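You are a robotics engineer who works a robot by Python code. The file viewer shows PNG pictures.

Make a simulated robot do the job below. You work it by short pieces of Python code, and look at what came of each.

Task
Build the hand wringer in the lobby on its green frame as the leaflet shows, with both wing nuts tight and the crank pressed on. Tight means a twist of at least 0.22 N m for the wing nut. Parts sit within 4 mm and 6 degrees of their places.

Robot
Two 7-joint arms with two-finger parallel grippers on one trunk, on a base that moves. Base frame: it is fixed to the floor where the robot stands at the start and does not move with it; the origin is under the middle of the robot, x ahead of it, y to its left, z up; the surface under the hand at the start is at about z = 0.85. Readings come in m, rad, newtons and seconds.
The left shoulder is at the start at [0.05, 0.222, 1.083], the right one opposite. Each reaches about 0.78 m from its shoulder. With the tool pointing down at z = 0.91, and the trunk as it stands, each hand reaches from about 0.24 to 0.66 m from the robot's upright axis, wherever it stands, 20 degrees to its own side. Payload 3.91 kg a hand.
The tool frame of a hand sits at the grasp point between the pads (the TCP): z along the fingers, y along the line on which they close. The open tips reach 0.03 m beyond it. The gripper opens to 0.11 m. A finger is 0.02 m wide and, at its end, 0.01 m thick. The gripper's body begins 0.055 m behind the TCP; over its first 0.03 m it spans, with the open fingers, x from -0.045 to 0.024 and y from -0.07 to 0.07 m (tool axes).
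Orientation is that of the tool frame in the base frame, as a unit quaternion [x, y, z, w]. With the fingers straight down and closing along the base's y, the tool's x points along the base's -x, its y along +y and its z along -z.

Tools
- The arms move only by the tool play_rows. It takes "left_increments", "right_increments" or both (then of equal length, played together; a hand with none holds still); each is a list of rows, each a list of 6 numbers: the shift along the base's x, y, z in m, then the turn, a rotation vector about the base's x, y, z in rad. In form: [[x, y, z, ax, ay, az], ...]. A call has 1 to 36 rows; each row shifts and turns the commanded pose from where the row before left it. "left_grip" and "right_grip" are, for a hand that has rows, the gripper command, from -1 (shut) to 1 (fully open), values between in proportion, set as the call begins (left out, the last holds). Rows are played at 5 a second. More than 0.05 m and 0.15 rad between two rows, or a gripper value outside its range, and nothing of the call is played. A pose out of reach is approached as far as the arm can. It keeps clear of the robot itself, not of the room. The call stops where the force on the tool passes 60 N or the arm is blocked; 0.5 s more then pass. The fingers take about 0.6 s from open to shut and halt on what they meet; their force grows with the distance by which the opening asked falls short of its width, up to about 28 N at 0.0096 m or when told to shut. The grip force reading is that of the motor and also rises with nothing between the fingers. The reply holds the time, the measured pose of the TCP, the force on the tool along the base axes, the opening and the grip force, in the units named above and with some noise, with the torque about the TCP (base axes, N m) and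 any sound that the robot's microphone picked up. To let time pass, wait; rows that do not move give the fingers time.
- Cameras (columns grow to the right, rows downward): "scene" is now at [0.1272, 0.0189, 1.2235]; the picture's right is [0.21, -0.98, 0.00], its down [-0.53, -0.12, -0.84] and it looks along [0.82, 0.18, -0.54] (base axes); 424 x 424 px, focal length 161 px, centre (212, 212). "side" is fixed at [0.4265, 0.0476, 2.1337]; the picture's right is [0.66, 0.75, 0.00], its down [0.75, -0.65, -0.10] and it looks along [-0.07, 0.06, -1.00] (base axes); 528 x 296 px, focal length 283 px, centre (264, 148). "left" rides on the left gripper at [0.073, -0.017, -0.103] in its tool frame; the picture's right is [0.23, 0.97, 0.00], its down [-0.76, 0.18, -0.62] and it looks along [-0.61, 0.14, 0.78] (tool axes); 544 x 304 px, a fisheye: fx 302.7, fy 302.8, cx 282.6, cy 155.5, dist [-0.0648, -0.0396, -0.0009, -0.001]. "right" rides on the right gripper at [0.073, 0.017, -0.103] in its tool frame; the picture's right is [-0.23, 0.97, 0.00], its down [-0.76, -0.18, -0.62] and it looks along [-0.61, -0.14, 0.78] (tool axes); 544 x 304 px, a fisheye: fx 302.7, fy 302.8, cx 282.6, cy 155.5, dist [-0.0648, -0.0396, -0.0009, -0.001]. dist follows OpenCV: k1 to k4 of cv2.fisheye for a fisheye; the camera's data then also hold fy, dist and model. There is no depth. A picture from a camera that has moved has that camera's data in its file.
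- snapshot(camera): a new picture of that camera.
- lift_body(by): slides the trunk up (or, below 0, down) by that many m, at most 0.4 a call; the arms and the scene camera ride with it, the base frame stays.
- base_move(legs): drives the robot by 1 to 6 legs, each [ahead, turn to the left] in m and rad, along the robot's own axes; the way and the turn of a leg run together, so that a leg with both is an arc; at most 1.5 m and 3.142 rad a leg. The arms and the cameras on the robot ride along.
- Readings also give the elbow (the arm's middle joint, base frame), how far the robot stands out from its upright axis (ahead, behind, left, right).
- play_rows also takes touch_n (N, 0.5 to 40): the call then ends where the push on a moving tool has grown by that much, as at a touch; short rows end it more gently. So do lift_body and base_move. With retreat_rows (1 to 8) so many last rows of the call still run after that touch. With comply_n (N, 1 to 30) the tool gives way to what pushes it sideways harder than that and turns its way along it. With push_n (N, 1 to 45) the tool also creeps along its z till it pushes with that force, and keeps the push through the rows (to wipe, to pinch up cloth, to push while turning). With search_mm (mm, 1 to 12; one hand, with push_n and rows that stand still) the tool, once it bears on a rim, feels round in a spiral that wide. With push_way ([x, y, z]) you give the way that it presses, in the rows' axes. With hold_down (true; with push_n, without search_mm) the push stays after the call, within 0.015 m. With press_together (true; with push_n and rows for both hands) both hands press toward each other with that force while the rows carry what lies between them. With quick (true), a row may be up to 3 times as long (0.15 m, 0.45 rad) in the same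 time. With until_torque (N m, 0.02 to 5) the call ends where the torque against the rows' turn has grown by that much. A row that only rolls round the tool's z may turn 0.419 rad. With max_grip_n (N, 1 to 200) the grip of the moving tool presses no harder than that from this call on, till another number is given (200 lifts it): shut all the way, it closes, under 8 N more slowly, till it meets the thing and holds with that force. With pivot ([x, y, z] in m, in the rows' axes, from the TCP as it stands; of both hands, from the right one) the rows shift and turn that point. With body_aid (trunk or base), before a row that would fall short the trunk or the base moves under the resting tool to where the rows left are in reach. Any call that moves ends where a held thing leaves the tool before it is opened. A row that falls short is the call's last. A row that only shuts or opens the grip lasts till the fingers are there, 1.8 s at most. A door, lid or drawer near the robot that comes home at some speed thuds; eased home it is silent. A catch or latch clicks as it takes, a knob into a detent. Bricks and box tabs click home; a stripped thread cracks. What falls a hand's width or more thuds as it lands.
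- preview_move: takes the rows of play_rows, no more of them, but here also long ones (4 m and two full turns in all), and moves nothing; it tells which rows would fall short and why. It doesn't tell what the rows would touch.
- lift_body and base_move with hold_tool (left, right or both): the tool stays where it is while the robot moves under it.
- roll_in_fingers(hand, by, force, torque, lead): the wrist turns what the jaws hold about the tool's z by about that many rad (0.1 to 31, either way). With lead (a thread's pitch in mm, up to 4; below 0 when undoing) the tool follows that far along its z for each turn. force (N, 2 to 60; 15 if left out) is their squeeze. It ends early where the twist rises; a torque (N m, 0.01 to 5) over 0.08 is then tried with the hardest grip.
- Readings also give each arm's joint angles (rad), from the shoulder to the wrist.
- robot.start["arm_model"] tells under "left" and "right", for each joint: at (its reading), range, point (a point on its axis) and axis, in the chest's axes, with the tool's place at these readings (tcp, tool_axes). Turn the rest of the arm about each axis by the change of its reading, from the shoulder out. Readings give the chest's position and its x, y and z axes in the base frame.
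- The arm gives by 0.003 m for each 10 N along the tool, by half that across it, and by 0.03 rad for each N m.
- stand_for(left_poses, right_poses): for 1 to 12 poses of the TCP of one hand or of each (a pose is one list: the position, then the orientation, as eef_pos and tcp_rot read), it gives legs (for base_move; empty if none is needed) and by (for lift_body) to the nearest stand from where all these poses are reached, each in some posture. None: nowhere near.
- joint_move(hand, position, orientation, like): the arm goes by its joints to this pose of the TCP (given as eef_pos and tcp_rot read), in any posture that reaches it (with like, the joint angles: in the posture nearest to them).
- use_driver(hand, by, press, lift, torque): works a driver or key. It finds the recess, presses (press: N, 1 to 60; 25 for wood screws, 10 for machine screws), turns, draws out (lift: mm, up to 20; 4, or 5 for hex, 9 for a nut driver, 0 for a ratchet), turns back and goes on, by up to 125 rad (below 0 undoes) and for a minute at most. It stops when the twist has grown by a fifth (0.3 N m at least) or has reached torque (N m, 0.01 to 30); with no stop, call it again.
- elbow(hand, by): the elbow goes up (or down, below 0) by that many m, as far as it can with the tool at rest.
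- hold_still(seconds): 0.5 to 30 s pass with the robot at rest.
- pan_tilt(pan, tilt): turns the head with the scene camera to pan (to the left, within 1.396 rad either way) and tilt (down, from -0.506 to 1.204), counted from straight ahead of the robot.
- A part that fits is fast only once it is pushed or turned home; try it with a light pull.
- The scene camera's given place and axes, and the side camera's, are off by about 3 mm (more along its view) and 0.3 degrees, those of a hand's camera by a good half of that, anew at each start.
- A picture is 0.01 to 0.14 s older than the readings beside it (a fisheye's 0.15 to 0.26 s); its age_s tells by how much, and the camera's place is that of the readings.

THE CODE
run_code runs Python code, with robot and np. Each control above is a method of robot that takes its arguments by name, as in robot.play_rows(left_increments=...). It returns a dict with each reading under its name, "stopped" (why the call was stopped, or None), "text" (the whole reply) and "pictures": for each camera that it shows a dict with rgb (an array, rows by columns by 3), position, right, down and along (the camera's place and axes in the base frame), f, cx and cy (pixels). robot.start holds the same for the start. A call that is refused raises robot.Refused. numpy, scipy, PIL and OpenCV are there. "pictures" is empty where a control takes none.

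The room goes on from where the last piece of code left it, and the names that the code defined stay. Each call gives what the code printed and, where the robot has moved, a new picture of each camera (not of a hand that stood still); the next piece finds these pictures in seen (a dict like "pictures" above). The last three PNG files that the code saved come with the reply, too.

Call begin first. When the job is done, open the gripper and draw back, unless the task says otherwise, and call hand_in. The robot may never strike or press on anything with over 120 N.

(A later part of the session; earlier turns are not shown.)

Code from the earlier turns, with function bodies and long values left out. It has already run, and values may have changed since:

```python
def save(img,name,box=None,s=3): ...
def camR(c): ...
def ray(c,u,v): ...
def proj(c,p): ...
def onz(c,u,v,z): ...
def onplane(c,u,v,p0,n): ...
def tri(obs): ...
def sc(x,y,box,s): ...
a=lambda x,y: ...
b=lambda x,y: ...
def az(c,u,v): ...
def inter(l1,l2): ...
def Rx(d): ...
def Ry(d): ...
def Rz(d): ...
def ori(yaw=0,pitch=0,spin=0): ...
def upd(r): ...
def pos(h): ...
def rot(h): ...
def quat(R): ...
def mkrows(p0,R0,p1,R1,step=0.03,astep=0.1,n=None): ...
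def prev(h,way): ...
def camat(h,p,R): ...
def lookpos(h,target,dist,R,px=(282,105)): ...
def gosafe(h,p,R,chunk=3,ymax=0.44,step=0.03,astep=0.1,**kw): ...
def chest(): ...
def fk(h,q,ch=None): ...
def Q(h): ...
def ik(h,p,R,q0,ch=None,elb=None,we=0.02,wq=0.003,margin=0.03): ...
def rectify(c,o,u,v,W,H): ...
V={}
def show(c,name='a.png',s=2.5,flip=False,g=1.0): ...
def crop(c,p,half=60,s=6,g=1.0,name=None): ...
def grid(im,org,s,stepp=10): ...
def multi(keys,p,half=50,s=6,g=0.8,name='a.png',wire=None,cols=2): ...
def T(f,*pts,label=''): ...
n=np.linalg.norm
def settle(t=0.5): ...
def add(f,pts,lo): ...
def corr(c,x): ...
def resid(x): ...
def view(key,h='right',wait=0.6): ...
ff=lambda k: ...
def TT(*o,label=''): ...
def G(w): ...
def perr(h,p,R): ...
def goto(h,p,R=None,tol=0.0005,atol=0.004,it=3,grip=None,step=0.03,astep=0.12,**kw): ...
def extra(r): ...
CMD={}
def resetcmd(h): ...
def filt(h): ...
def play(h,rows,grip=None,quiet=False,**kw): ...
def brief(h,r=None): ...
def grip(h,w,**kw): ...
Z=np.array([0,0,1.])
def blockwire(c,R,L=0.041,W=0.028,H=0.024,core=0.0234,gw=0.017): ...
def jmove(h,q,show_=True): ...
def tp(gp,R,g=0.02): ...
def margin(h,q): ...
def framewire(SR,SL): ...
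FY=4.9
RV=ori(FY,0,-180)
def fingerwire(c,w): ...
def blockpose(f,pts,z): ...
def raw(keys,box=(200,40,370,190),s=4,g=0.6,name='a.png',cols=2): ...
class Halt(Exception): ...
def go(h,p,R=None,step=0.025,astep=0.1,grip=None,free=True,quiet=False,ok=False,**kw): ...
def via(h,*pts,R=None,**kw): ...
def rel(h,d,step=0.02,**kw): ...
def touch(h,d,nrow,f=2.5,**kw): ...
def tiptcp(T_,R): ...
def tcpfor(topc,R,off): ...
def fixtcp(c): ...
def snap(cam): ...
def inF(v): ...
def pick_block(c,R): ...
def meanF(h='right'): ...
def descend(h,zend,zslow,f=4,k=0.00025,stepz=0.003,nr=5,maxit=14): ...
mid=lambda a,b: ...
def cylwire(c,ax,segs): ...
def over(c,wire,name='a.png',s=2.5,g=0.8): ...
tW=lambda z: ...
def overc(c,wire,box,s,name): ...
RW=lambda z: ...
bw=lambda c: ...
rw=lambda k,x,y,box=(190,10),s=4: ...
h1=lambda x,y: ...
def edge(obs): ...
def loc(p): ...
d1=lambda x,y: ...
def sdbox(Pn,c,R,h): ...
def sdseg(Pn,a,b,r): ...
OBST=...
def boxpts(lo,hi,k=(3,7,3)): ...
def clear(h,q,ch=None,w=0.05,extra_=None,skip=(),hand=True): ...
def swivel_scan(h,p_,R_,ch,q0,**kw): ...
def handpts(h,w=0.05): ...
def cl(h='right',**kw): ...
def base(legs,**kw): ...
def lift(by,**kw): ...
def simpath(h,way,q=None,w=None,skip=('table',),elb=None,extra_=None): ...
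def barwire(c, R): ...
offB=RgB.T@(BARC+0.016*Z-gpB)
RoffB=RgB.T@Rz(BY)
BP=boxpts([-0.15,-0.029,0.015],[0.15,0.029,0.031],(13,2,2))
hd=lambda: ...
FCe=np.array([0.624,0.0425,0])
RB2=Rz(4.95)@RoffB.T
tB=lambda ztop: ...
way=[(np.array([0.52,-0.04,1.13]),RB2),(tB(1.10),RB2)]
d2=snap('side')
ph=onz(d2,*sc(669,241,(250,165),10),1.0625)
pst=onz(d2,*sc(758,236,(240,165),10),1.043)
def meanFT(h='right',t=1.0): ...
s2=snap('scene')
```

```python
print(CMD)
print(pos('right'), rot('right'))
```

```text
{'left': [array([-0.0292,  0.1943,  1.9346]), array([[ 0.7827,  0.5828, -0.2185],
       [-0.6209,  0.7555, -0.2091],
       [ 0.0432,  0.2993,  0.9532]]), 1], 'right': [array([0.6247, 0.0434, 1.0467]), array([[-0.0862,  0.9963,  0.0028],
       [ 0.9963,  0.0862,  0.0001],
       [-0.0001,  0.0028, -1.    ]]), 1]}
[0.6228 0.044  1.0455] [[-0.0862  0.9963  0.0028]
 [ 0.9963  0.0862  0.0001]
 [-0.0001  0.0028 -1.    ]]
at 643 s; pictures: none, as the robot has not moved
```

```python
print(meanFT())
rel('right',[0,0,-0.001]); print(meanFT())
grip('right',0.075)
resetcmd('right')
rel('right',[0,0,0.05],step=0.012)
view('b1')
show(V['b1'],'a.png',g=0.7)
```

```text
>> left_mean force: [0.11, -0.01, 0.12] | right_mean force: [0.03, 0.4, -0.7]
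(array([ 0.03,  0.4 , -0.7 ]), array([ 0.0567, -0.0167,  0.0167]))
r t 645.7 p [0.6228 0.0439 1.0455] dcmd [-1.   0.3 -0.1] z [ 0.003  0.    -1.   ] y [0.996 0.086 0.003] F [0.4, -0.2, -0.3] T [0.03, -0.02, 0.0] w 0.0575 28.0 elb [0.4962, -0.2123, 1.2744] 
  >> left_mean force: [0.15, -0.02, -0.15] | right_mean force: [-0.27, -0.23, -0.58]
(array([-0.27, -0.23, -0.58]), array([0.0533, 0.    , 0.0133]))
  >> left_mean force: [-0.05, -0.21, 0.19] | right_mean force: [-0.39, 0.1, -0.16]
r t 649.1 p [0.6245 0.0432 1.0448] dcmd [ 0.8 -0.4 -0.8] z [ 0.003  0.    -1.   ] y [0.996 0.086 0.003] F [0.5, -0.7, 0.4] T [0.02, -0.02, 0.0] w 0.0756 0.1 elb [0.4911, -0.2106, 1.2742] 
r t 651.0 p [0.6243 0.0445 1.0947] dcmd [-0.1  0.6 -0. ] z [ 0.003  0.    -1.   ] y [0.996 0.086 0.003] F [0.3, 0.3, -0.2] T [-0.01, 0.02, 0.0] w 0.0756 0.1 elb [0.4892, -0.2116, 1.2938]
at 652 s; pictures: scene, right, side, a.png
```

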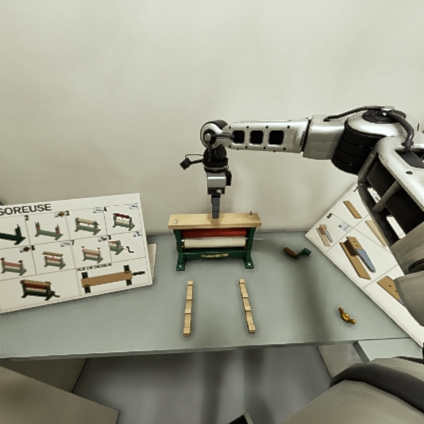

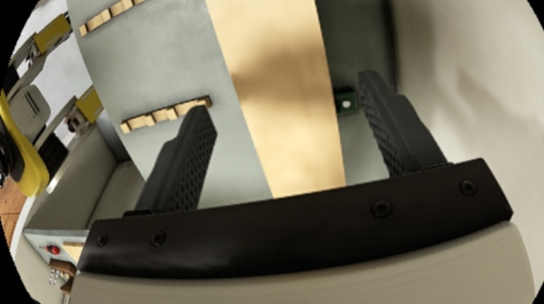

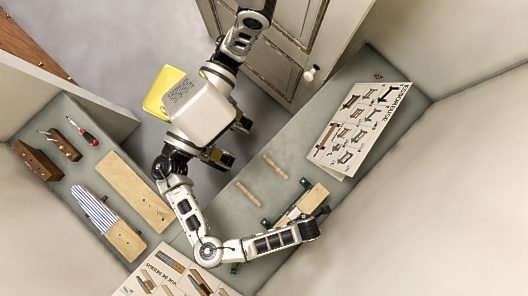

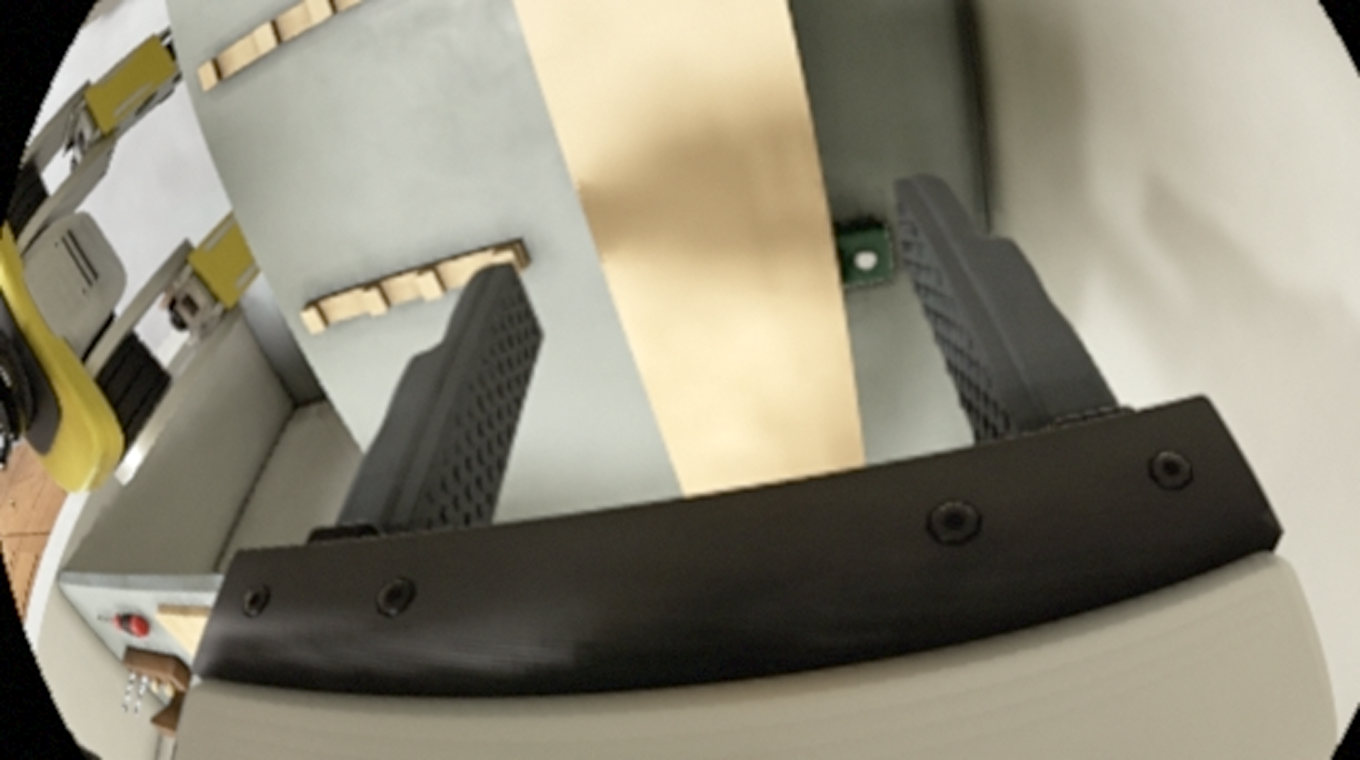

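```python
STR=np.array([0.6545,-0.0805,1.043]); STL=np.array([0.594,0.165,1.043])
print(OBST.keys())
print(Q('right'))
for nm_,tg,d,R in [('a',STR-[0,0,0.015],0.2,ori(FY,25,-180)),('b',STL-[0,0,0.015],0.2,ori(FY,25,-180)),('c',STR-[0,0,0.015],0.2,RV),('d',STL-[0,0,0.015],0.2,RV)]:
    p=lookpos('right',tg,d,R); print(nm_,p, camat('right',p,R)['position'])
```

```text
dict_keys(['door', 'knob', 'leaflet', 'leaflet2', 'wallL', 'wallB', 'frame', 'table'])
[ 1.939  0.576 -1.901  1.386 -1.248  1.511 -0.511]
a [ 0.6453 -0.0872  1.104 ] [ 0.6677 -0.1021  1.2264]
b [0.5848 0.1583 1.104 ] [0.6072 0.1434 1.2264]
c [ 0.6782 -0.0843  1.101 ] [ 0.7502 -0.095   1.203 ]
d [0.6177 0.1612 1.101 ] [0.6897 0.1505 1.203 ]
at 652 s; pictures: none, as the robot has not moved
```

```python
R35=ori(FY,35,-180); R60=ori(FY,60,-180)
pa=lookpos('right',STR-[0,0,0.015],0.21,R35); pb=lookpos('right',STL-[0,0,0.015],0.21,R35)
pc=lookpos('right',np.r_[FCe[:2],1.0],0.30,R60,px=(282,90))
print(pa,pb,pc)
R0=CMD['right'][1]
way=[([0.6,0.04,1.14],R0),([0.56,0.0,1.14],R35),(pa,R35),(pb,R35),([0.55,0.04,1.14],R35),(pc,R60)]
simpath('right',way)
```

```text
[ 0.6312 -0.0895  1.111 ] [0.5707 0.156  1.111 ] [0.5093 0.0185 1.1334]
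[0.6  0.04 1.14] err 0.0 elb [ 0.48 -0.22  1.31] lim 6 0.4 worst (0.043, 'frame', 'hand') end [(0.065, 'frame', 'hand'), (0.094, 'wallB', 'hand'), (0.187, 'leaflet', 'hand')]
[0.56 0.   1.14] err 0.0 elb [ 0.45 -0.3   1.32] lim 4 0.34 worst (0.067, 'frame', 'hand') end [(0.071, 'frame', 'hand'), (0.167, 'wallB', 'hand'), (0.235, 'leaflet', 'hand')]
[ 0.631 -0.09   1.111] err 0.0 elb [ 0.42 -0.37  1.28] lim 4 0.43 worst (0.036, 'frame', 'hand') end [(0.036, 'frame', 'hand'), (0.103, 'wallB', 'hand'), (0.218, 'leaflet2', 'elbow')]
[0.571 0.156 1.111] err 0.0 elb [ 0.48 -0.14  1.32] lim 6 0.6 worst (0.036, 'frame', 'hand') end [(0.036, 'frame', 'hand'), (0.077, 'leaflet', 'hand'), (0.143, 'wallB', 'hand')]
[0.55 0.04 1.14] err 0.0 elb [ 0.46 -0.25  1.33] lim 4 0.4 worst (0.043, 'frame', 'hand') end [(0.074, 'frame', 'hand'), (0.173, 'wallB', 'hand'), (0.198, 'leaflet', 'hand')]
[0.509 0.019 1.133] err 0.0017 elb [ 0.46 -0.23  1.34] lim 4 0.03 worst (0.079, 'frame', 'hand') end [(0.092, 'frame', 'hand'), (0.211, 'wallB', 'hand'), (0.225, 'leaflet', 'hand')]
at 652 s; pictures: none, as the robot has not moved
```

```python
via('right',[0.6,0.04,1.14]); go('right',[0.56,0.0,1.14],R35,free=False,quiet=True)
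go('right',pa,R35); view('s_a')
go('right',(pa+pb)/2+[0,0,0.01],R35); view('s_m')
go('right',pb,R35); view('s_b')
go('right',[0.56,0.04,1.13],R35,free=False,quiet=True)
go('right',[0.54,0.02,1.10],ori(FY,65,-180)); view('s_c')
show(V['s_c'],'b.png',g=0.8,flip=True)
raw(['s_a','s_m','s_b','s_c'],box=(0,0,544,240),s=1.5,g=0.8)
```

```text
r t 658.6 p [ 0.6311 -0.0902  1.1093] dcmd [-0.1 -0.5 -1.1] z [ 0.572  0.052 -0.819] y [ 0.088 -0.996 -0.001] F [-0.4, -0.5, -0.2] T [-0.01, -0.03, 0.02] w 0.0756 0.1 elb [0.4191, -0.3711, 1.2847] 
r t 661.4 p [0.599  0.0318 1.1218] dcmd [-1.5 -1.1  0.6] z [ 0.574  0.051 -0.817] y [ 0.087 -0.996 -0.002] F [-0.2, -0.3, 0.1] T [0.02, -0.03, -0.02] w 0.0756 0.1 elb [0.4613, -0.2589, 1.3316] 
r t 664.3 p [0.5693 0.1554 1.112 ] dcmd [-1.1 -0.5  0.8] z [ 0.57   0.054 -0.82 ] y [ 0.089 -0.996 -0.003] F [-0.3, 0.3, -0.8] T [0.0, -0.01, 0.0] w 0.0756 0.0 elb [0.4732, -0.1353, 1.3355] 
r t 668.6 p [0.5386 0.0185 1.1014] dcmd [-1.1 -1.2  1.1] z [ 0.901  0.077 -0.427] y [ 0.085 -0.996 -0.   ] F [0.2, 0.4, -0.4] T [0.0, 0.0, 0.0] w 0.0756 0.1 elb [0.4714, -0.2167, 1.3326]
at 669 s; pictures: scene, right, side, b.png, a.png
```

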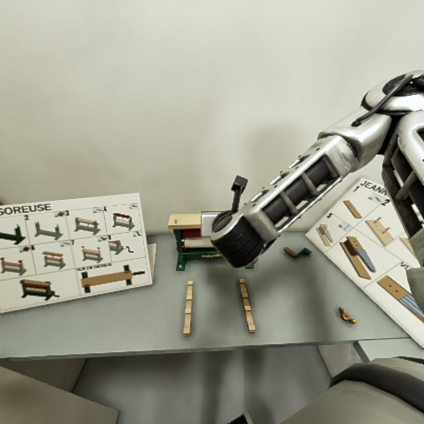

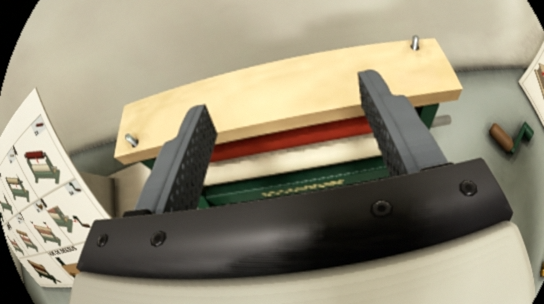

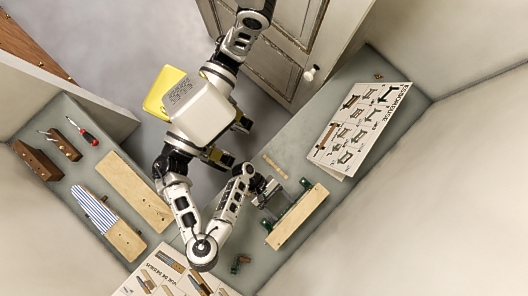

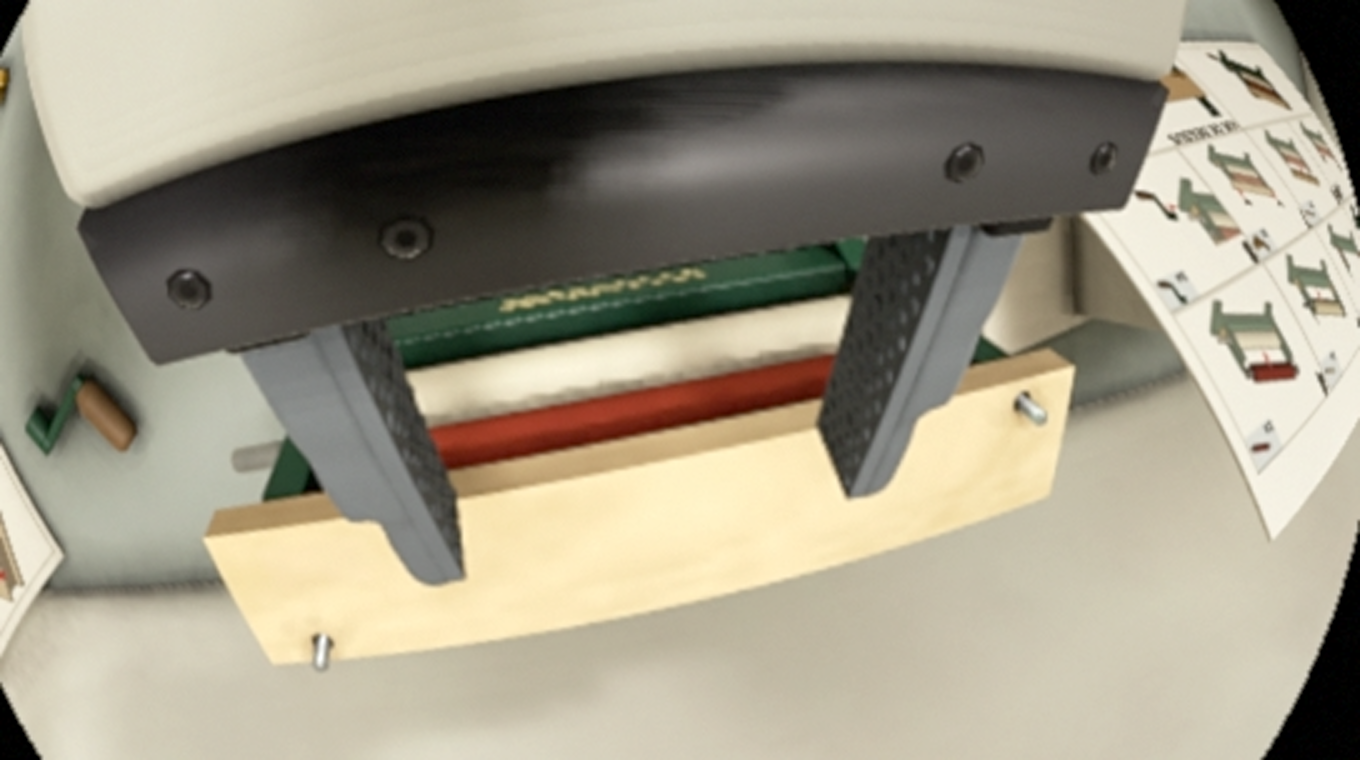

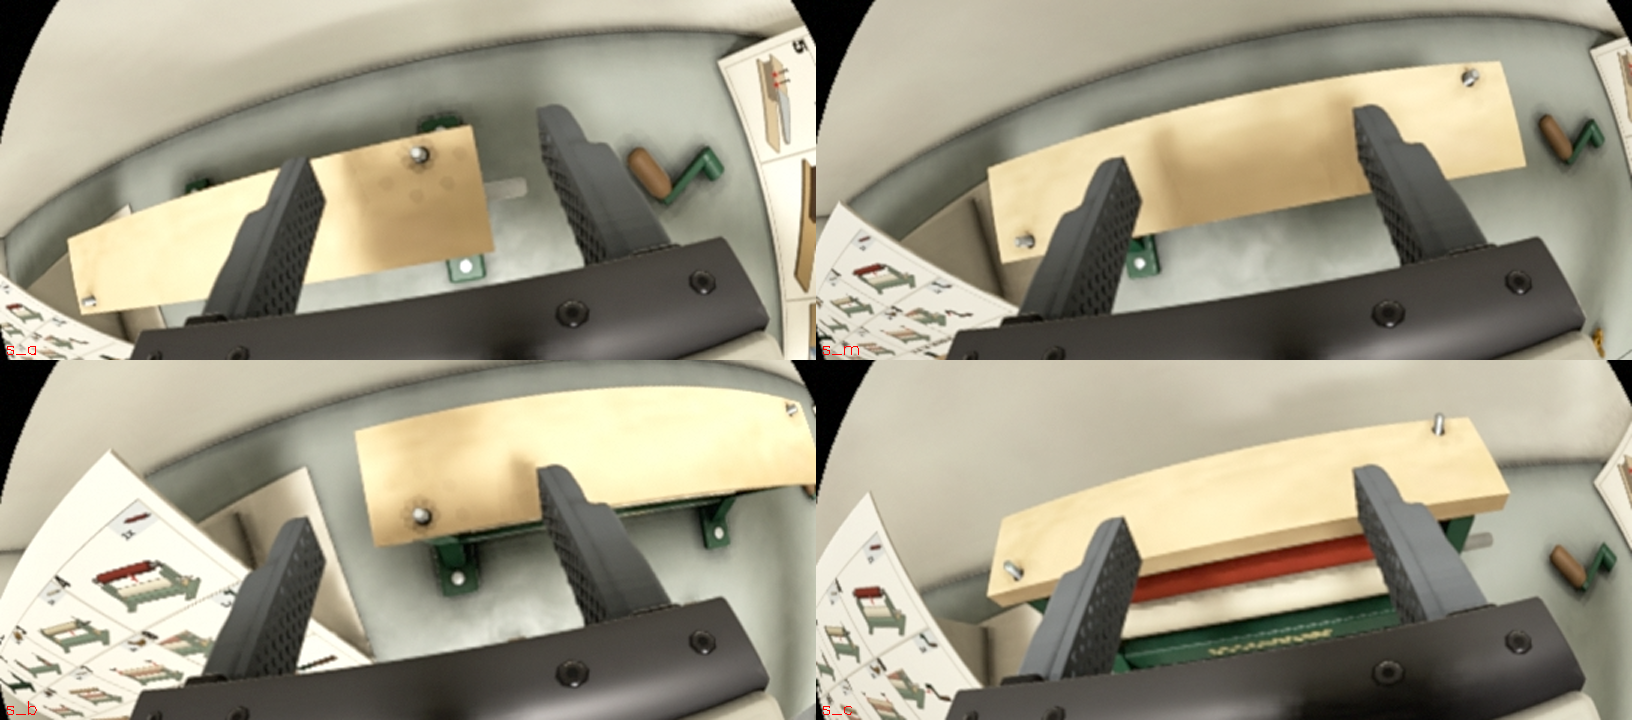

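```python
f1=multi(['s_a','s_m','s_b','s_c'],STR-[0,0,0.008],half=20,s=14,g=1.0,name='a.png',cols=2)
f2=multi(['s_a','s_m','s_b','s_c'],STL-[0,0,0.008],half=20,s=14,g=1.0,name='b.png',cols=2)
```

```text
at 669 s; pictures: a.png, b.png
```

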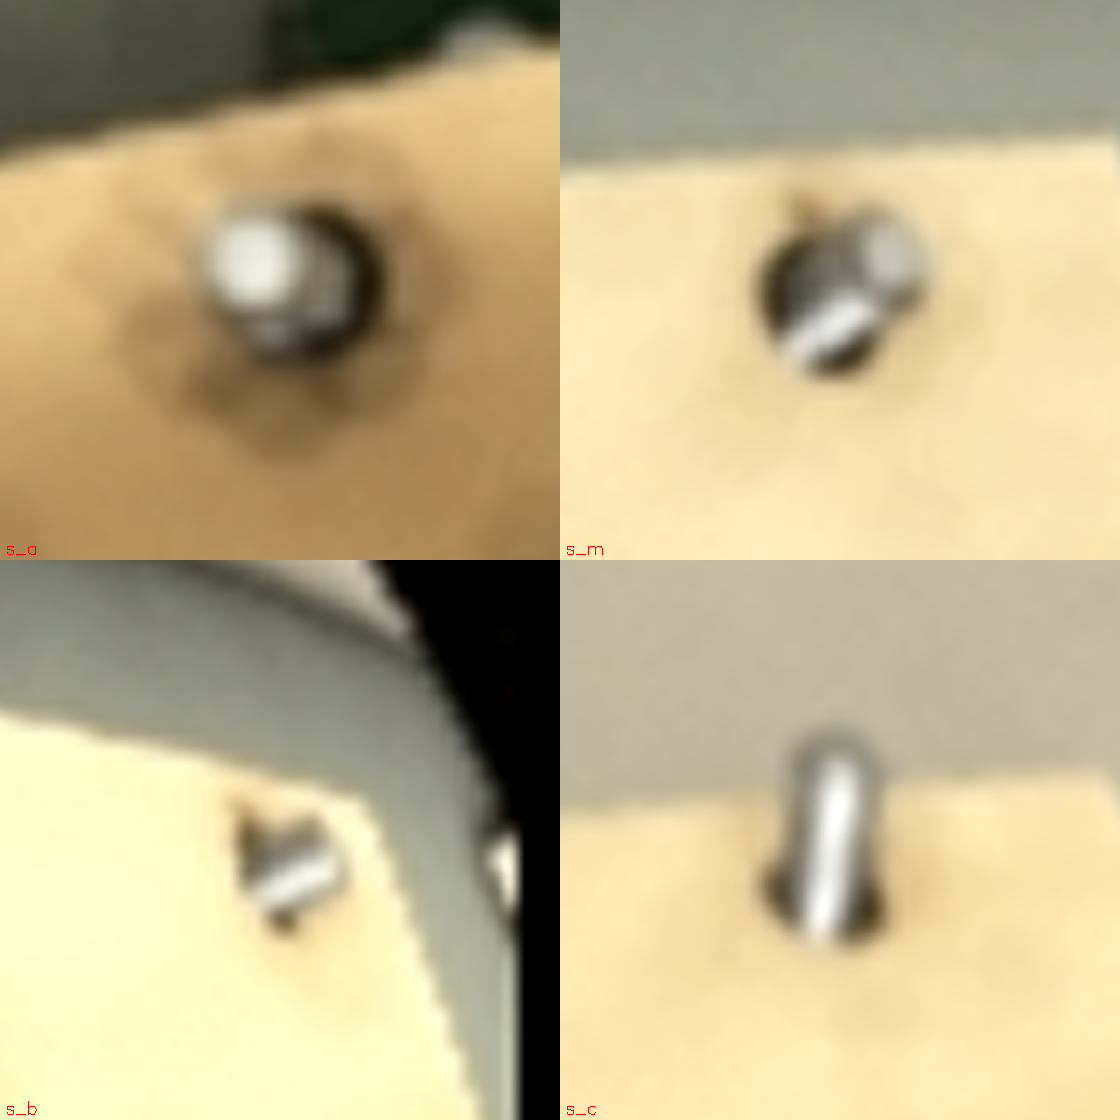

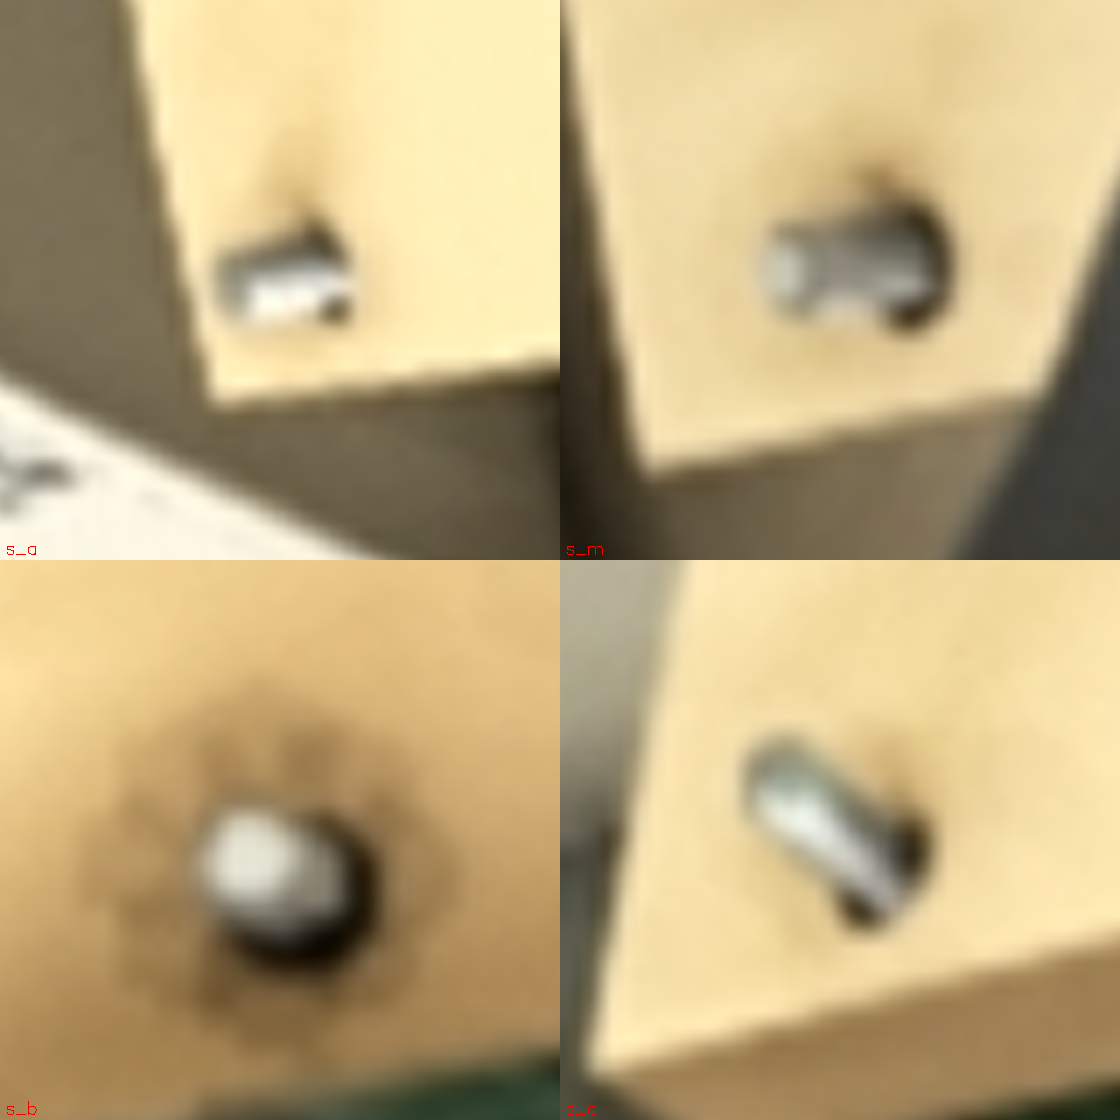

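```python
print('R tip',T(f1,[(252,262),(890,258),(326,846),(838,758)])); print('R hole',T(f1,[(305,285),(826,302),(272,874),(824,900)]))
print('L tip',T(f2,[(228,283),(788,268),(245,855),(778,765)])); print('L hole',T(f2,[(322,270),(900,265),(298,890),(885,872)]))
print(T(f2,[(213,405),(648,472),(592,1068)]))
NUT1=np.array([0.417,-0.328,0.865]); CRK=np.array([0.655,-0.285,0.86])
for R in [ori(0,0,-180),ori(-30,0,-180),ori(30,0,-180),ori(-20,25,-180)]:
    print(lookpos('right',NUT1,0.2,R),lookpos('right',CRK,0.2,R))
```

```text
Traceback (most recent call last):
  File "code93", line 1, in <module>
    print('R tip',T(f1,[(252,262),(890,258),(326,846),(838,758)])); print('R hole',T(f1,[(305,285),(826,302),(272,874),(824,900)]))
                  ~^^^^^^^^^^^^^^^^^^^^^^^^^^^^^^^^^^^^^^^^^^^^^^
  File "code14", line 3, in T
    p,e=tri([f(*x) for x in pts]); print(label,p,e); return p
             ~^^^^
TypeError: multi.<locals>.f() takes 2 positional arguments but 4 were given
at 669 s; pictures: none, as the robot has not moved
```

```python
tR=T(f1,(252,262),(890,258),(326,846),(838,758)); hR=T(f1,(305,285),(826,302),(272,874),(824,900))
tL=T(f2,(228,283),(788,268),(245,855),(778,765)); hL=T(f2,(322,270),(900,265),(298,890),(885,872))
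T(f2,(213,405),(648,472),(592,1068))
NUT1=np.array([0.417,-0.328,0.865]); CRK=np.array([0.655,-0.285,0.86])
for R in [ori(0,0,-180),ori(-30,0,-180),ori(30,0,-180),ori(-20,25,-180)]:
    print(lookpos('right',NUT1,0.2,R),lookpos('right',CRK,0.2,R))
```

```text
 [ 0.6543 -0.0798  1.042 ] [[-0.2, 0.9], [-0.7, 0.3], [-0.1, -1.5], [0.9, 0.9]]
 [ 0.6544 -0.0804  1.0304] [[-0.4, 0.7], [-0.4, 0.7], [-0.4, -1.3], [1.1, 0.3]]
 [0.5948 0.1657 1.042 ] [[0.2, 0.4], [-0.9, 1.1], [0.5, -3.2], [0.2, 1.1]]
 [0.5938 0.1652 1.0304] [[0.3, 0.4], [-0.8, 1.1], [0.1, -2.6], [0.3, 0.6]]
 [0.5831 0.1877 1.0317] [[0.1, -0.1], [-0.8, 0.7], [0.7, -0.3]]
[ 0.4403 -0.3339  0.938 ] [ 0.6783 -0.2909  0.933 ]
[ 0.4342 -0.3447  0.938 ] [ 0.6722 -0.3017  0.933 ]
[ 0.4401 -0.3214  0.938 ] [ 0.6781 -0.2784  0.933 ]
[ 0.4058 -0.3302  0.941 ] [ 0.6438 -0.2872  0.936 ]
at 669 s; pictures: none, as the robot has not moved
```

```python
STR=np.array([0.6544,-0.0801,1.042]); STL=np.array([0.5944,0.1654,1.042])
Rc=ori(-10,25,-180)
way=[([0.55,-0.05,1.13],R35),([0.56,-0.25,1.10],Rc),(lookpos('right',CRK,0.22,Rc),Rc),([0.5,-0.3,1.0],ori(-20,0,-180)),(lookpos('right',NUT1,0.22,ori(-20,0,-180)),ori(-20,0,-180))]
q=simpath('right',way)
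for yaw in [30,-60,-150,120]:
    R=ori(yaw,0,-180); 
    print(yaw); 
    qq,e1,e2=ik('right',np.array([0.417,-0.328,0.885]),R,q); print(qq,e1,e2,margin('right',qq).round(2),clear('right',qq,skip=('table',))[:2])
print(robot.start['arm_model']['right'])
```

```text
[ 0.55 -0.05  1.13] err 0.0 elb [ 0.42 -0.34  1.32] lim 4 0.2 worst (0.052, 'frame', 'hand') end [(0.07, 'frame', 'hand'), (0.181, 'wallB', 'hand'), (0.263, 'leaflet2', 'elbow')]
[ 0.56 -0.25  1.1 ] err 0.0 elb [ 0.31 -0.45  1.18] lim 4 0.27 worst (0.054, 'frame', 'hand') end [(0.103, 'frame', 'hand'), (0.129, 'leaflet2', 'elbow'), (0.166, 'wallB', 'hand')]
[ 0.645 -0.291  0.956] err 0.0 elb [ 0.34 -0.44  1.2 ] lim 3 0.18 worst (0.075, 'leaflet2', 'hand') end [(0.075, 'leaflet2', 'hand'), (0.085, 'wallB', 'hand'), (0.116, 'frame', 'hand')]
[ 0.5 -0.3  1. ] err 0.0 elb [ 0.26 -0.46  1.16] lim 6 0.32 worst (0.083, 'leaflet2', 'hand') end [(0.129, 'leaflet2', 'hand'), (0.159, 'frame', 'hand'), (0.188, 'wallB', 'hand')]
[ 0.445 -0.347  0.955] err 0.0 elb [ 0.18 -0.46  1.13] lim 4 0.32 worst (0.081, 'leaflet2', 'hand') end [(0.081, 'leaflet2', 'hand'), (0.226, 'frame', 'hand'), (0.247, 'wallB', 'hand')]
30
[ 1.8714  2.1682 -2.2575  2.2288 -1.9788  1.3412  0.0398] 2.978116245905431e-05 0.00011243622381381303 [1.1  0.4  0.31 0.28 0.88 0.67 2.96] [(0.084, 'leaflet2', 'hand'), (0.197, 'frame', 'hand')]
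-60
[ 2.1544  2.33   -2.352   2.2287 -2.0781  1.5621  1.5007] 3.7590686122865355e-05 0.0001143342221574591 [0.81 0.24 0.21 0.28 0.78 0.44 1.5 ] [(0.078, 'leaflet2', 'hand'), (0.228, 'frame', 'hand')]
-150
[ 2.4193  2.5356 -2.3734  2.2287 -2.2323  1.8087  2.9076] 7.913899865747617e-05 0.0002671936990332051 [0.55 0.03 0.19 0.28 0.63 0.2  0.09] [(0.084, 'leaflet2', 'hand'), (0.236, 'frame', 'wrist')]
120
[ 1.6801  2.0922 -2.1622  2.229  -1.9345  1.2206 -1.4792] 8.942926377013799e-05 0.0003554723483393566 [1.29 0.47 0.4  0.28 0.93 0.79 1.52] [(0.105, 'leaflet2', 'hand'), (0.228, 'frame', 'hand')]
{'at': [2.08584, 0.61645, -1.24075, 1.83748, -0.94143, 2.00992, -1.70013], 'range': [[-1.15192, 2.96706], [-0.40143, 2.56563], [-2.56563, 2.56563], [0.03491, 2.51327], [-2.86234, 2.86234], [-2.00713, 2.00713], [-3.00197, 3.00197]], 'point': [[0.05, -0.1578, 0.0], [0.05, -0.2222, 0.0], [0.1134, -0.2739, 0.0359], [0.2677, -0.3788, 0.1306], [0.2939, -0.3033, 0.1806], [0.317, -0.1276, 0.264], [0.317, -0.1275, 0.209]], 'axis': [[0.0, -1.0, 0.0], [0.4925, 0.0, -0.8703], [0.7101, -0.5781, 0.4019], [-0.629, -0.2644, 0.731], [0.118, 0.897, 0.426], [-0.9914, 0.1307, -0.0006], [0.0007, 0.0008, -1.0]], 'slides': [False, False, False, False, False, False, False], 'tcp': [0.3171, -0.1274, 0.074], 'tool_axes': [[-1.0, 0.0017, -0.0007], [0.0017, 1.0, 0.0008], [0.0007, 0.0008, -1.0]]}
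at 669 s; pictures: none, as the robot has not moved
```

```python
go('right',[0.55,-0.05,1.13],R35,free=False,quiet=True)
go('right',[0.56,-0.25,1.10],Rc,free=False,quiet=True)
go('right',lookpos('right',CRK,0.22,Rc),Rc); view('k1')
Rk=ori(-10,45,-180)
go('right',[0.57,-0.27,0.95],Rk); view('k2')
Rn=ori(30,0,-180)
go('right',[0.5,-0.3,1.0],Rn,free=False,quiet=True)
go('right',lookpos('right',NUT1,0.2,Rn),Rn); view('n1')
Rn2=ori(30,0,-180)
go('right',[0.417,-0.328,0.93],Rn); view('n2')
raw(['k1','k2','n1','n2'],box=(150,20,420,200),s=3,g=0.7)
```

```text
r t 675.3 p [ 0.6441 -0.2922  0.9571] dcmd [-0.8 -0.6  1. ] z [ 0.415 -0.075 -0.907] y [-0.172 -0.985  0.003] F [0.0, -0.4, -0.2] T [-0.01, -0.01, 0.0] w 0.0756 0.0 elb [0.3376, -0.4373, 1.1976] 
r t 677.6 p [ 0.5694 -0.2705  0.9504] dcmd [-0.5 -0.4  0.3] z [ 0.696 -0.12  -0.708] y [-0.175 -0.985 -0.005] F [0.2, 0.9, 0.9] T [-0.04, -0.03, 0.0] w 0.0756 0.1 elb [0.2748, -0.4588, 1.1912] 
r t 682.5 p [ 0.4402 -0.3224  0.9371] dcmd [ 0.1 -0.8 -0.7] z [-0.002  0.001 -1.   ] y [ 0.502 -0.865 -0.002] F [0.3, -0.7, -0.5] T [-0.01, 0.0, 0.04] w 0.0756 0.1 elb [0.2036, -0.4686, 1.2126] 
r t 684.3 p [ 0.4166 -0.3281  0.9313] dcmd [-0.3 -0.1  1. ] z [-0.002  0.001 -1.   ] y [ 0.502 -0.865 -0.002] F [-0.2, -0.2, 0.2] T [0.0, -0.01, -0.02] w 0.0756 0.0 elb [0.1807, -0.4701, 1.2106]
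at 685 s; pictures: scene, right, side, a.png
```

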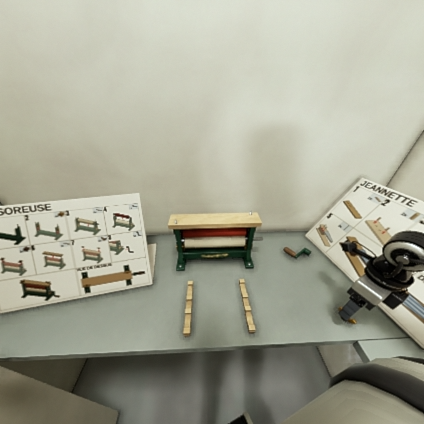

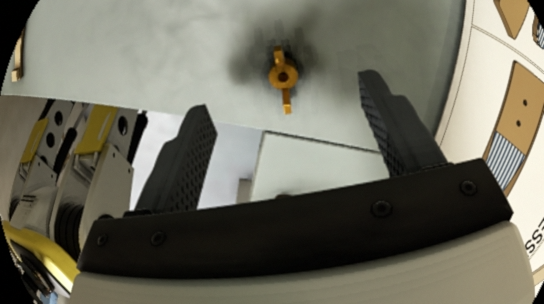

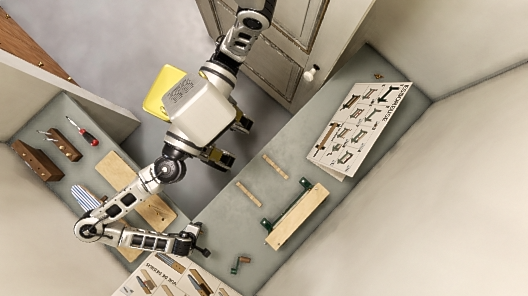

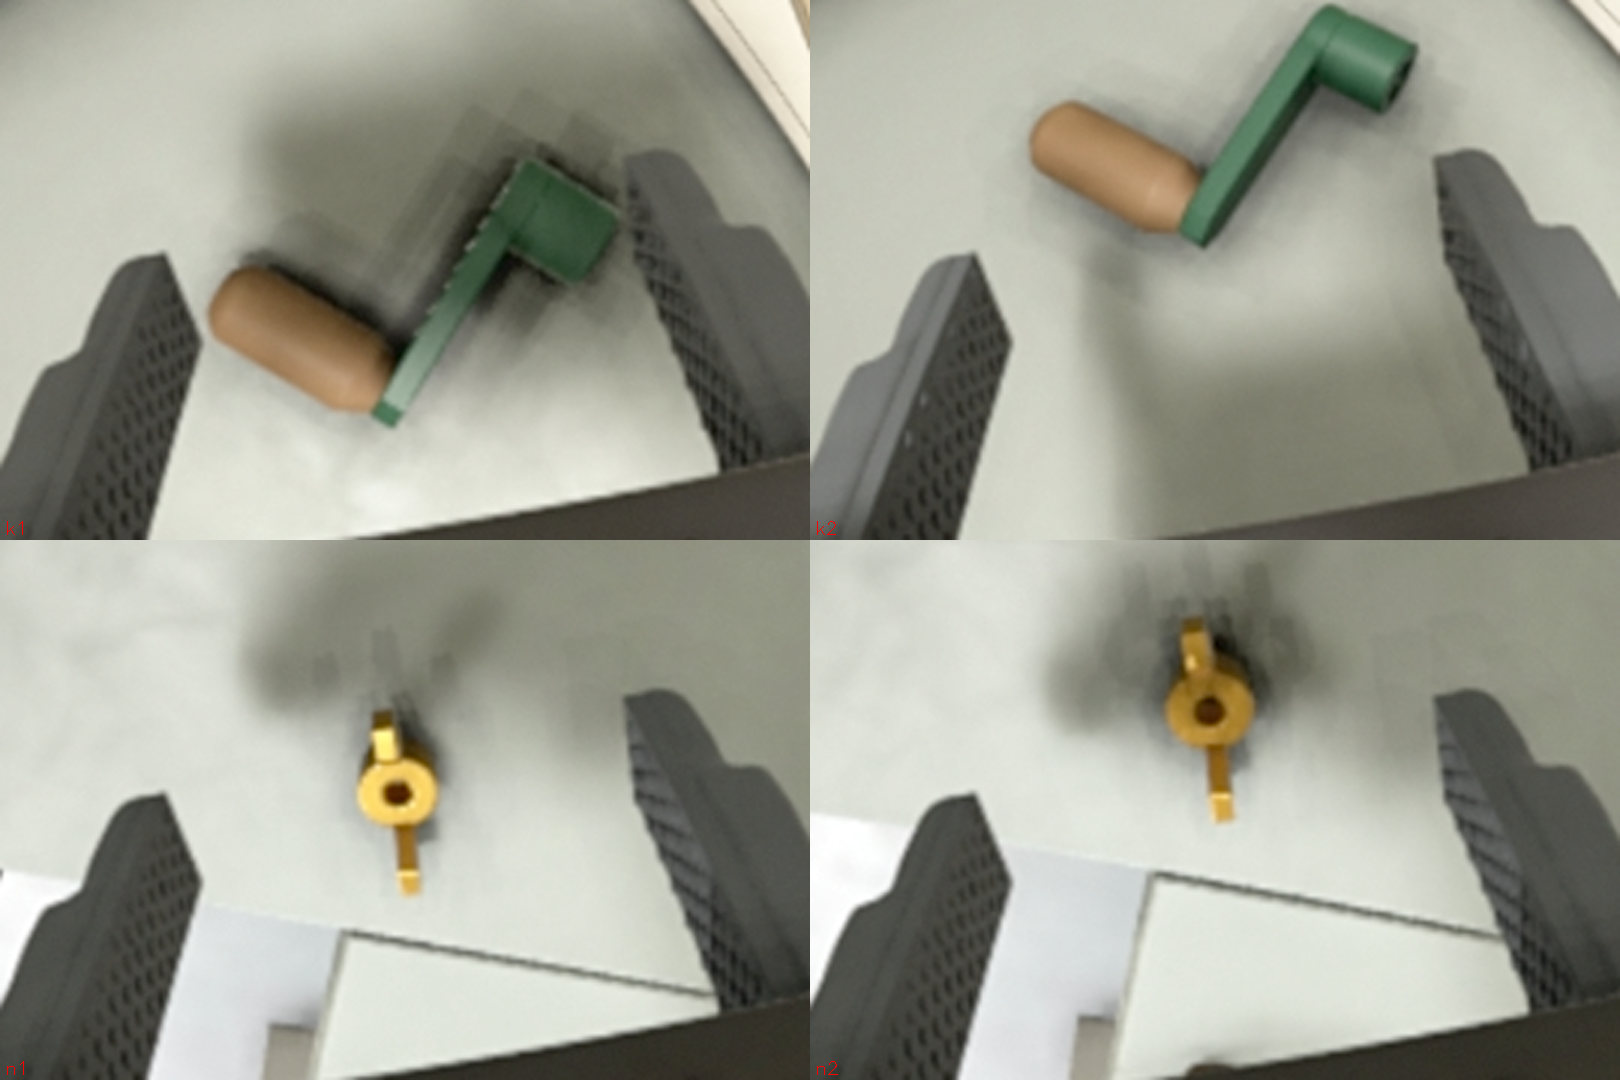

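```python
Rs=ori(-60,50,-180)
p=lookpos('right',NUT1,0.17,Rs,px=(282,90)); print(p)
simpath('right',[([0.417,-0.3,0.95],Rn),(p+[0,0,0.03],Rs),(p,Rs)])
Rs2=ori(-60,0,-180)
p2=lookpos('right',NUT1,0.17,Rs2); print(p2)
simpath('right',[(p2+[0,0,0.02],Rs2),(p2,Rs2)])
Rs3=ori(120,0,-180)
p3=lookpos('right',NUT1,0.17,Rs3); print(p3)
simpath('right',[(p3+[0,0,0.02],Rs3),(p3,Rs3)])
```

```text
[ 0.3976 -0.2958  0.899 ]
[ 0.417 -0.3    0.95 ] err 0.0 elb [ 0.19 -0.47  1.21] lim 4 0.14 worst (0.104, 'leaflet2', 'hand') end [(0.12, 'leaflet2', 'hand'), (0.174, 'frame', 'hand'), (0.257, 'wallB', 'hand')]
[ 0.398 -0.296  0.929] err 0.027 elb [ 0.37 -0.41  1.17] lim 4 0.03 worst (0.086, 'leaflet2', 'hand') end [(0.124, 'leaflet2', 'hand'), (0.2, 'frame', 'hand'), (0.309, 'wallB', 'hand')]
[ 0.398 -0.296  0.899] err 0.0067 elb [ 0.37 -0.41  1.16] lim 4 0.03 worst (0.122, 'leaflet2', 'hand') end [(0.122, 'leaflet2', 'hand'), (0.214, 'frame', 'hand'), (0.322, 'wallB', 'hand')]
[ 0.4195 -0.3372  0.9117]
[ 0.419 -0.337  0.932] err 0.0 elb [ 0.17 -0.47  1.19] lim 4 0.24 worst (0.085, 'leaflet2', 'hand') end [(0.094, 'leaflet2', 'hand'), (0.233, 'frame', 'hand'), (0.3, 'wallB', 'hand')]
[ 0.419 -0.337  0.912] err 0.0 elb [ 0.18 -0.47  1.2 ] lim 4 0.27 worst (0.084, 'leaflet2', 'hand') end [(0.084, 'leaflet2', 'hand'), (0.233, 'frame', 'hand'), (0.3, 'wallB', 'hand')]
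[ 0.4145 -0.3188  0.9117]
[ 0.415 -0.319  0.932] err 0.0 elb [ 0.19 -0.47  1.22] lim 4 0.19 worst (0.089, 'leaflet2', 'hand') end [(0.121, 'leaflet2', 'hand'), (0.223, 'frame', 'hand'), (0.304, 'wallB', 'hand')]
[ 0.415 -0.319  0.912] err 0.0 elb [ 0.2  -0.47  1.23] lim 4 0.21 worst (0.115, 'leaflet2', 'hand') end [(0.115, 'leaflet2', 'hand'), (0.223, 'frame', 'hand'), (0.304, 'wallB', 'hand')]
at 685 s; pictures: none, as the robot has not moved
```

```python
go('right',p2+[0,0,0.02],Rs2,free=False,quiet=True); go('right',p2,Rs2); view('n3')
go('right',[0.417,-0.328,0.935],Rn,free=False,quiet=True)
Rs3=ori(120,-15,-180)
p3=lookpos('right',NUT1,0.18,Rs3,px=(282,95)); print(p3)
simpath('right',[(p3+[0,0,0.02],Rs3),(p3,Rs3)])
f=multi(['n1','n2','n3'],NUT1,half=45,s=8,g=0.7,cols=2)
```

```text
r t 689.6 p [ 0.421  -0.3371  0.911 ] dcmd [ 1.2  0.1 -0.6] z [ 0.002 -0.001 -1.   ] y [-0.865 -0.501 -0.001] F [-0.3, 0.0, 0.0] T [-0.02, -0.01, 0.02] w 0.0756 0.0 elb [0.1782, -0.4699, 1.1899] 
[ 0.4073 -0.3064  0.919 ]
[ 0.407 -0.306  0.939] err 0.0084 elb [ 0.22 -0.47  1.23] lim 4 0.03 worst (0.092, 'leaflet2', 'hand') end [(0.126, 'leaflet2', 'hand'), (0.211, 'frame', 'hand'), (0.309, 'wallB', 'hand')]
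[ 0.407 -0.306  0.919] err 0.0018 elb [ 0.22 -0.47  1.23] lim 4 0.03 worst (0.123, 'leaflet2', 'hand') end [(0.123, 'leaflet2', 'hand'), (0.215, 'frame', 'hand'), (0.315, 'wallB', 'hand')]
at 694 s; pictures: scene, right, side, a.png
```

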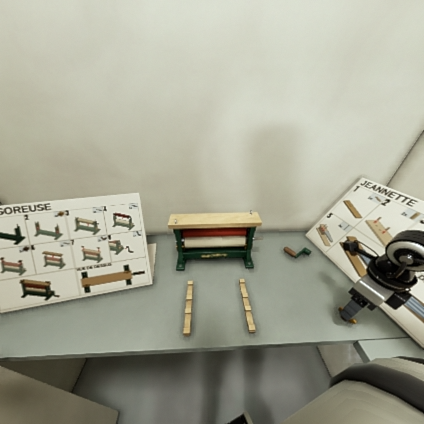

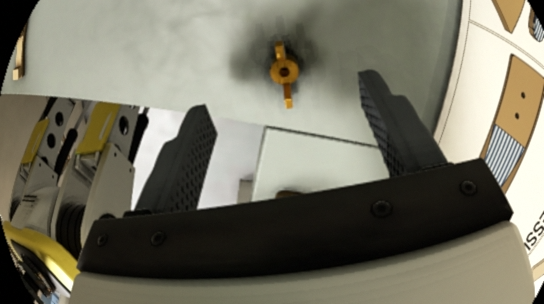

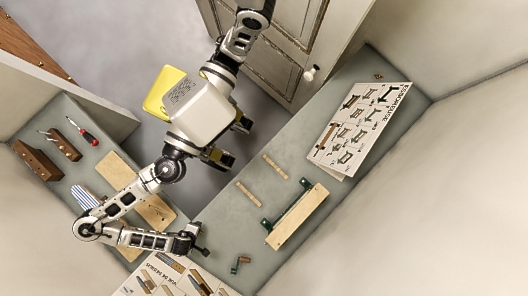

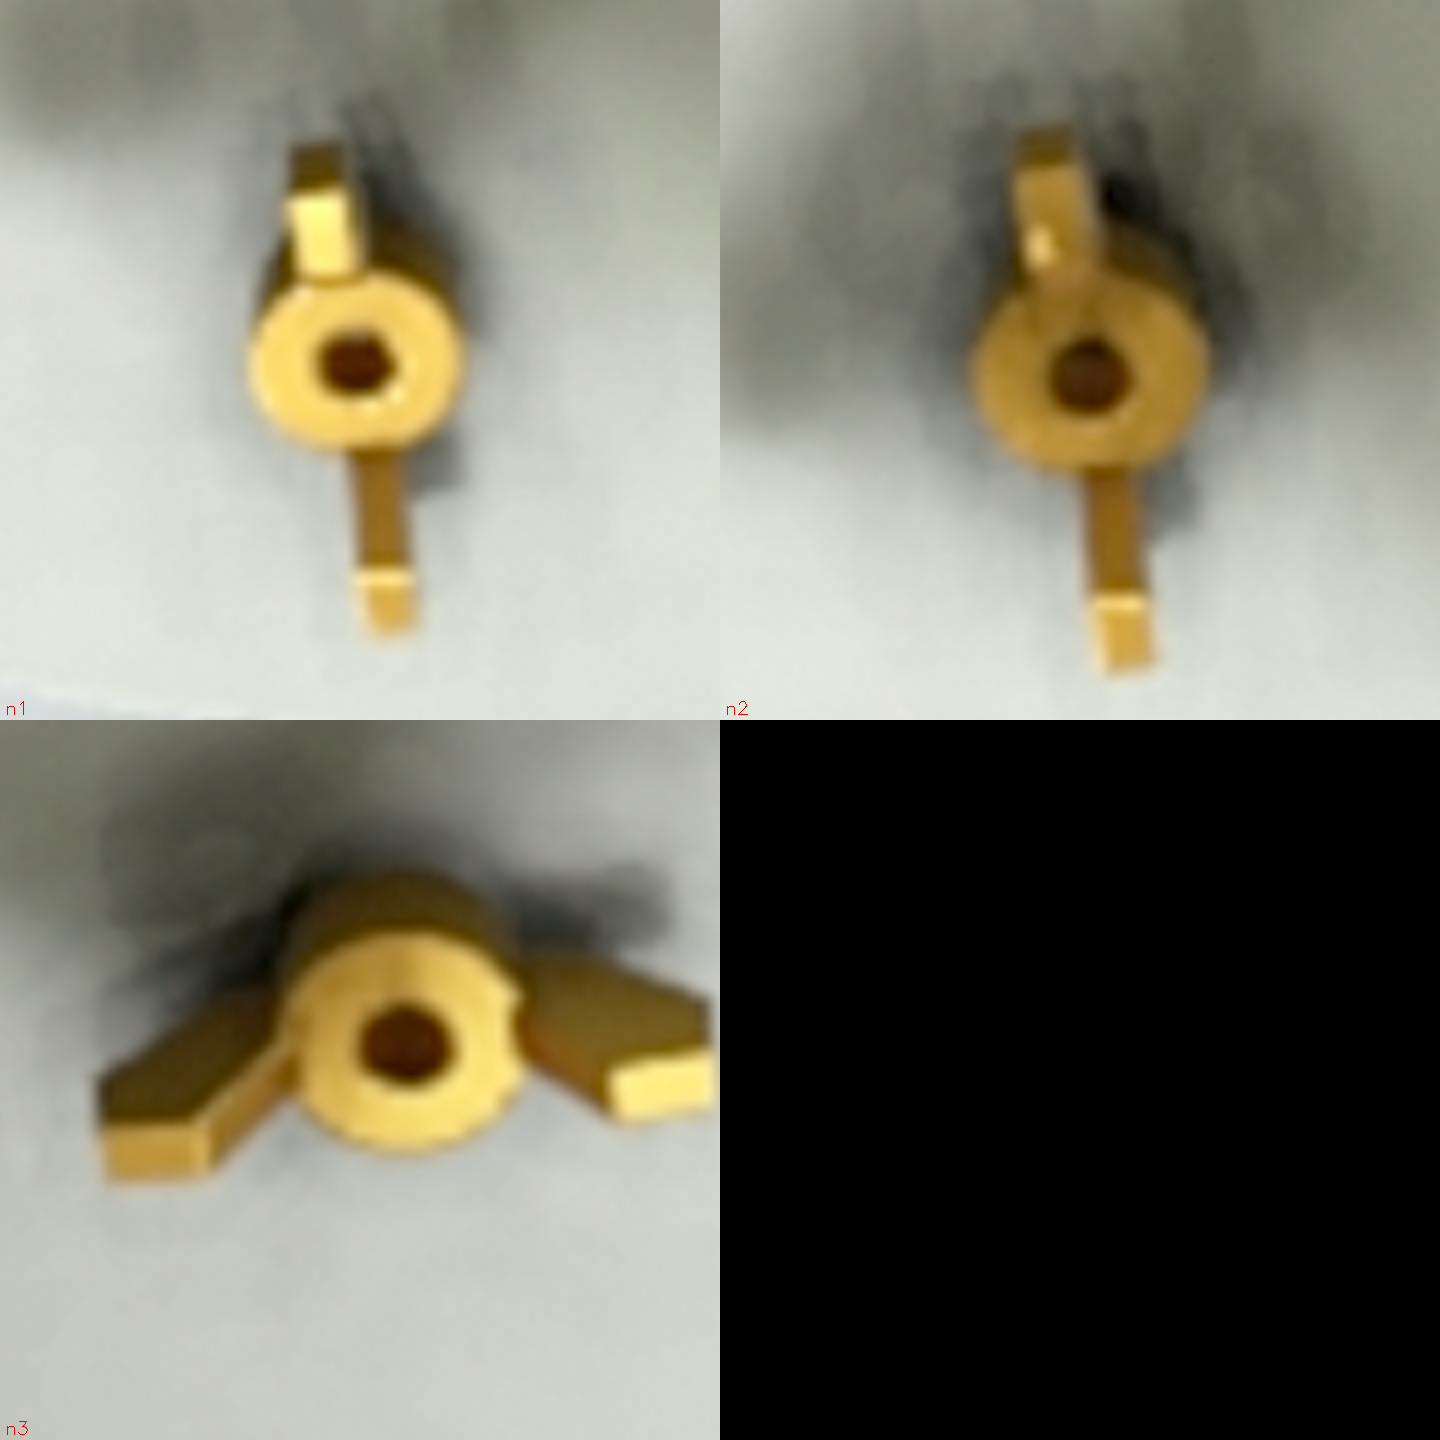

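```python
hN=T(f,(356,363),(1090,377),(406,1045))
# wing toward +30 deg (upper in n1/n2) is at the left in n3
w1=T(f,(316,197),(1047,170),(104,1155))
w2=T(f,(394,631),(1130,667),(712,1081))
w2i=T(f,(385,572),(1120,600),(616,1095))
print(n(w1-w2),np.degrees(np.arctan2(*(w1-w2)[1::-1])),(w1+w2)/2)
for pts in [[(250,370),(463,358)],[(972,380),(1210,370)]]:
    a=[onz(*f(*x),hN[2]) for x in pts]; print(a,n(a[0]-a[1]))
a=[onz(*f(*x),hN[2]) for x in [(360,1048),(454,1042)]]; print(n(a[0]-a[1]))
print(onz(*f(406,872),0.85),onz(*f(406,930),hN[2]))
```

```text
[ 0.4141 -0.329   0.8599] [[0.9, 0.4], [-1.0, -0.5], [0.1, 0.0]]
 [ 0.4329 -0.3202  0.8701] [[1.1, 0.1], [-1.0, -0.4], [0.3, 0.2]]
 [ 0.3957 -0.3378  0.8704] [[0.8, 0.2], [-0.9, -0.2], [-0.0, -0.1]]
 [ 0.4017 -0.3352  0.8711] [[0.8, 0.3], [-0.9, -0.4], [0.1, -0.0]]
0.041175477037150195 25.315084783442657 [ 0.4143 -0.329   0.8703]
[array([ 0.411 , -0.3199,  0.8599]), array([ 0.4173, -0.3367,  0.8599])] 0.01793882630044157
[array([ 0.4111, -0.321 ,  0.8599]), array([ 0.4172, -0.3383,  0.8599])] 0.0182681304671119
0.006651095032750358
[ 0.4166 -0.3377  0.85  ] [ 0.4168 -0.3376  0.8599]
at 694 s; pictures: none, as the robot has not moved
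```

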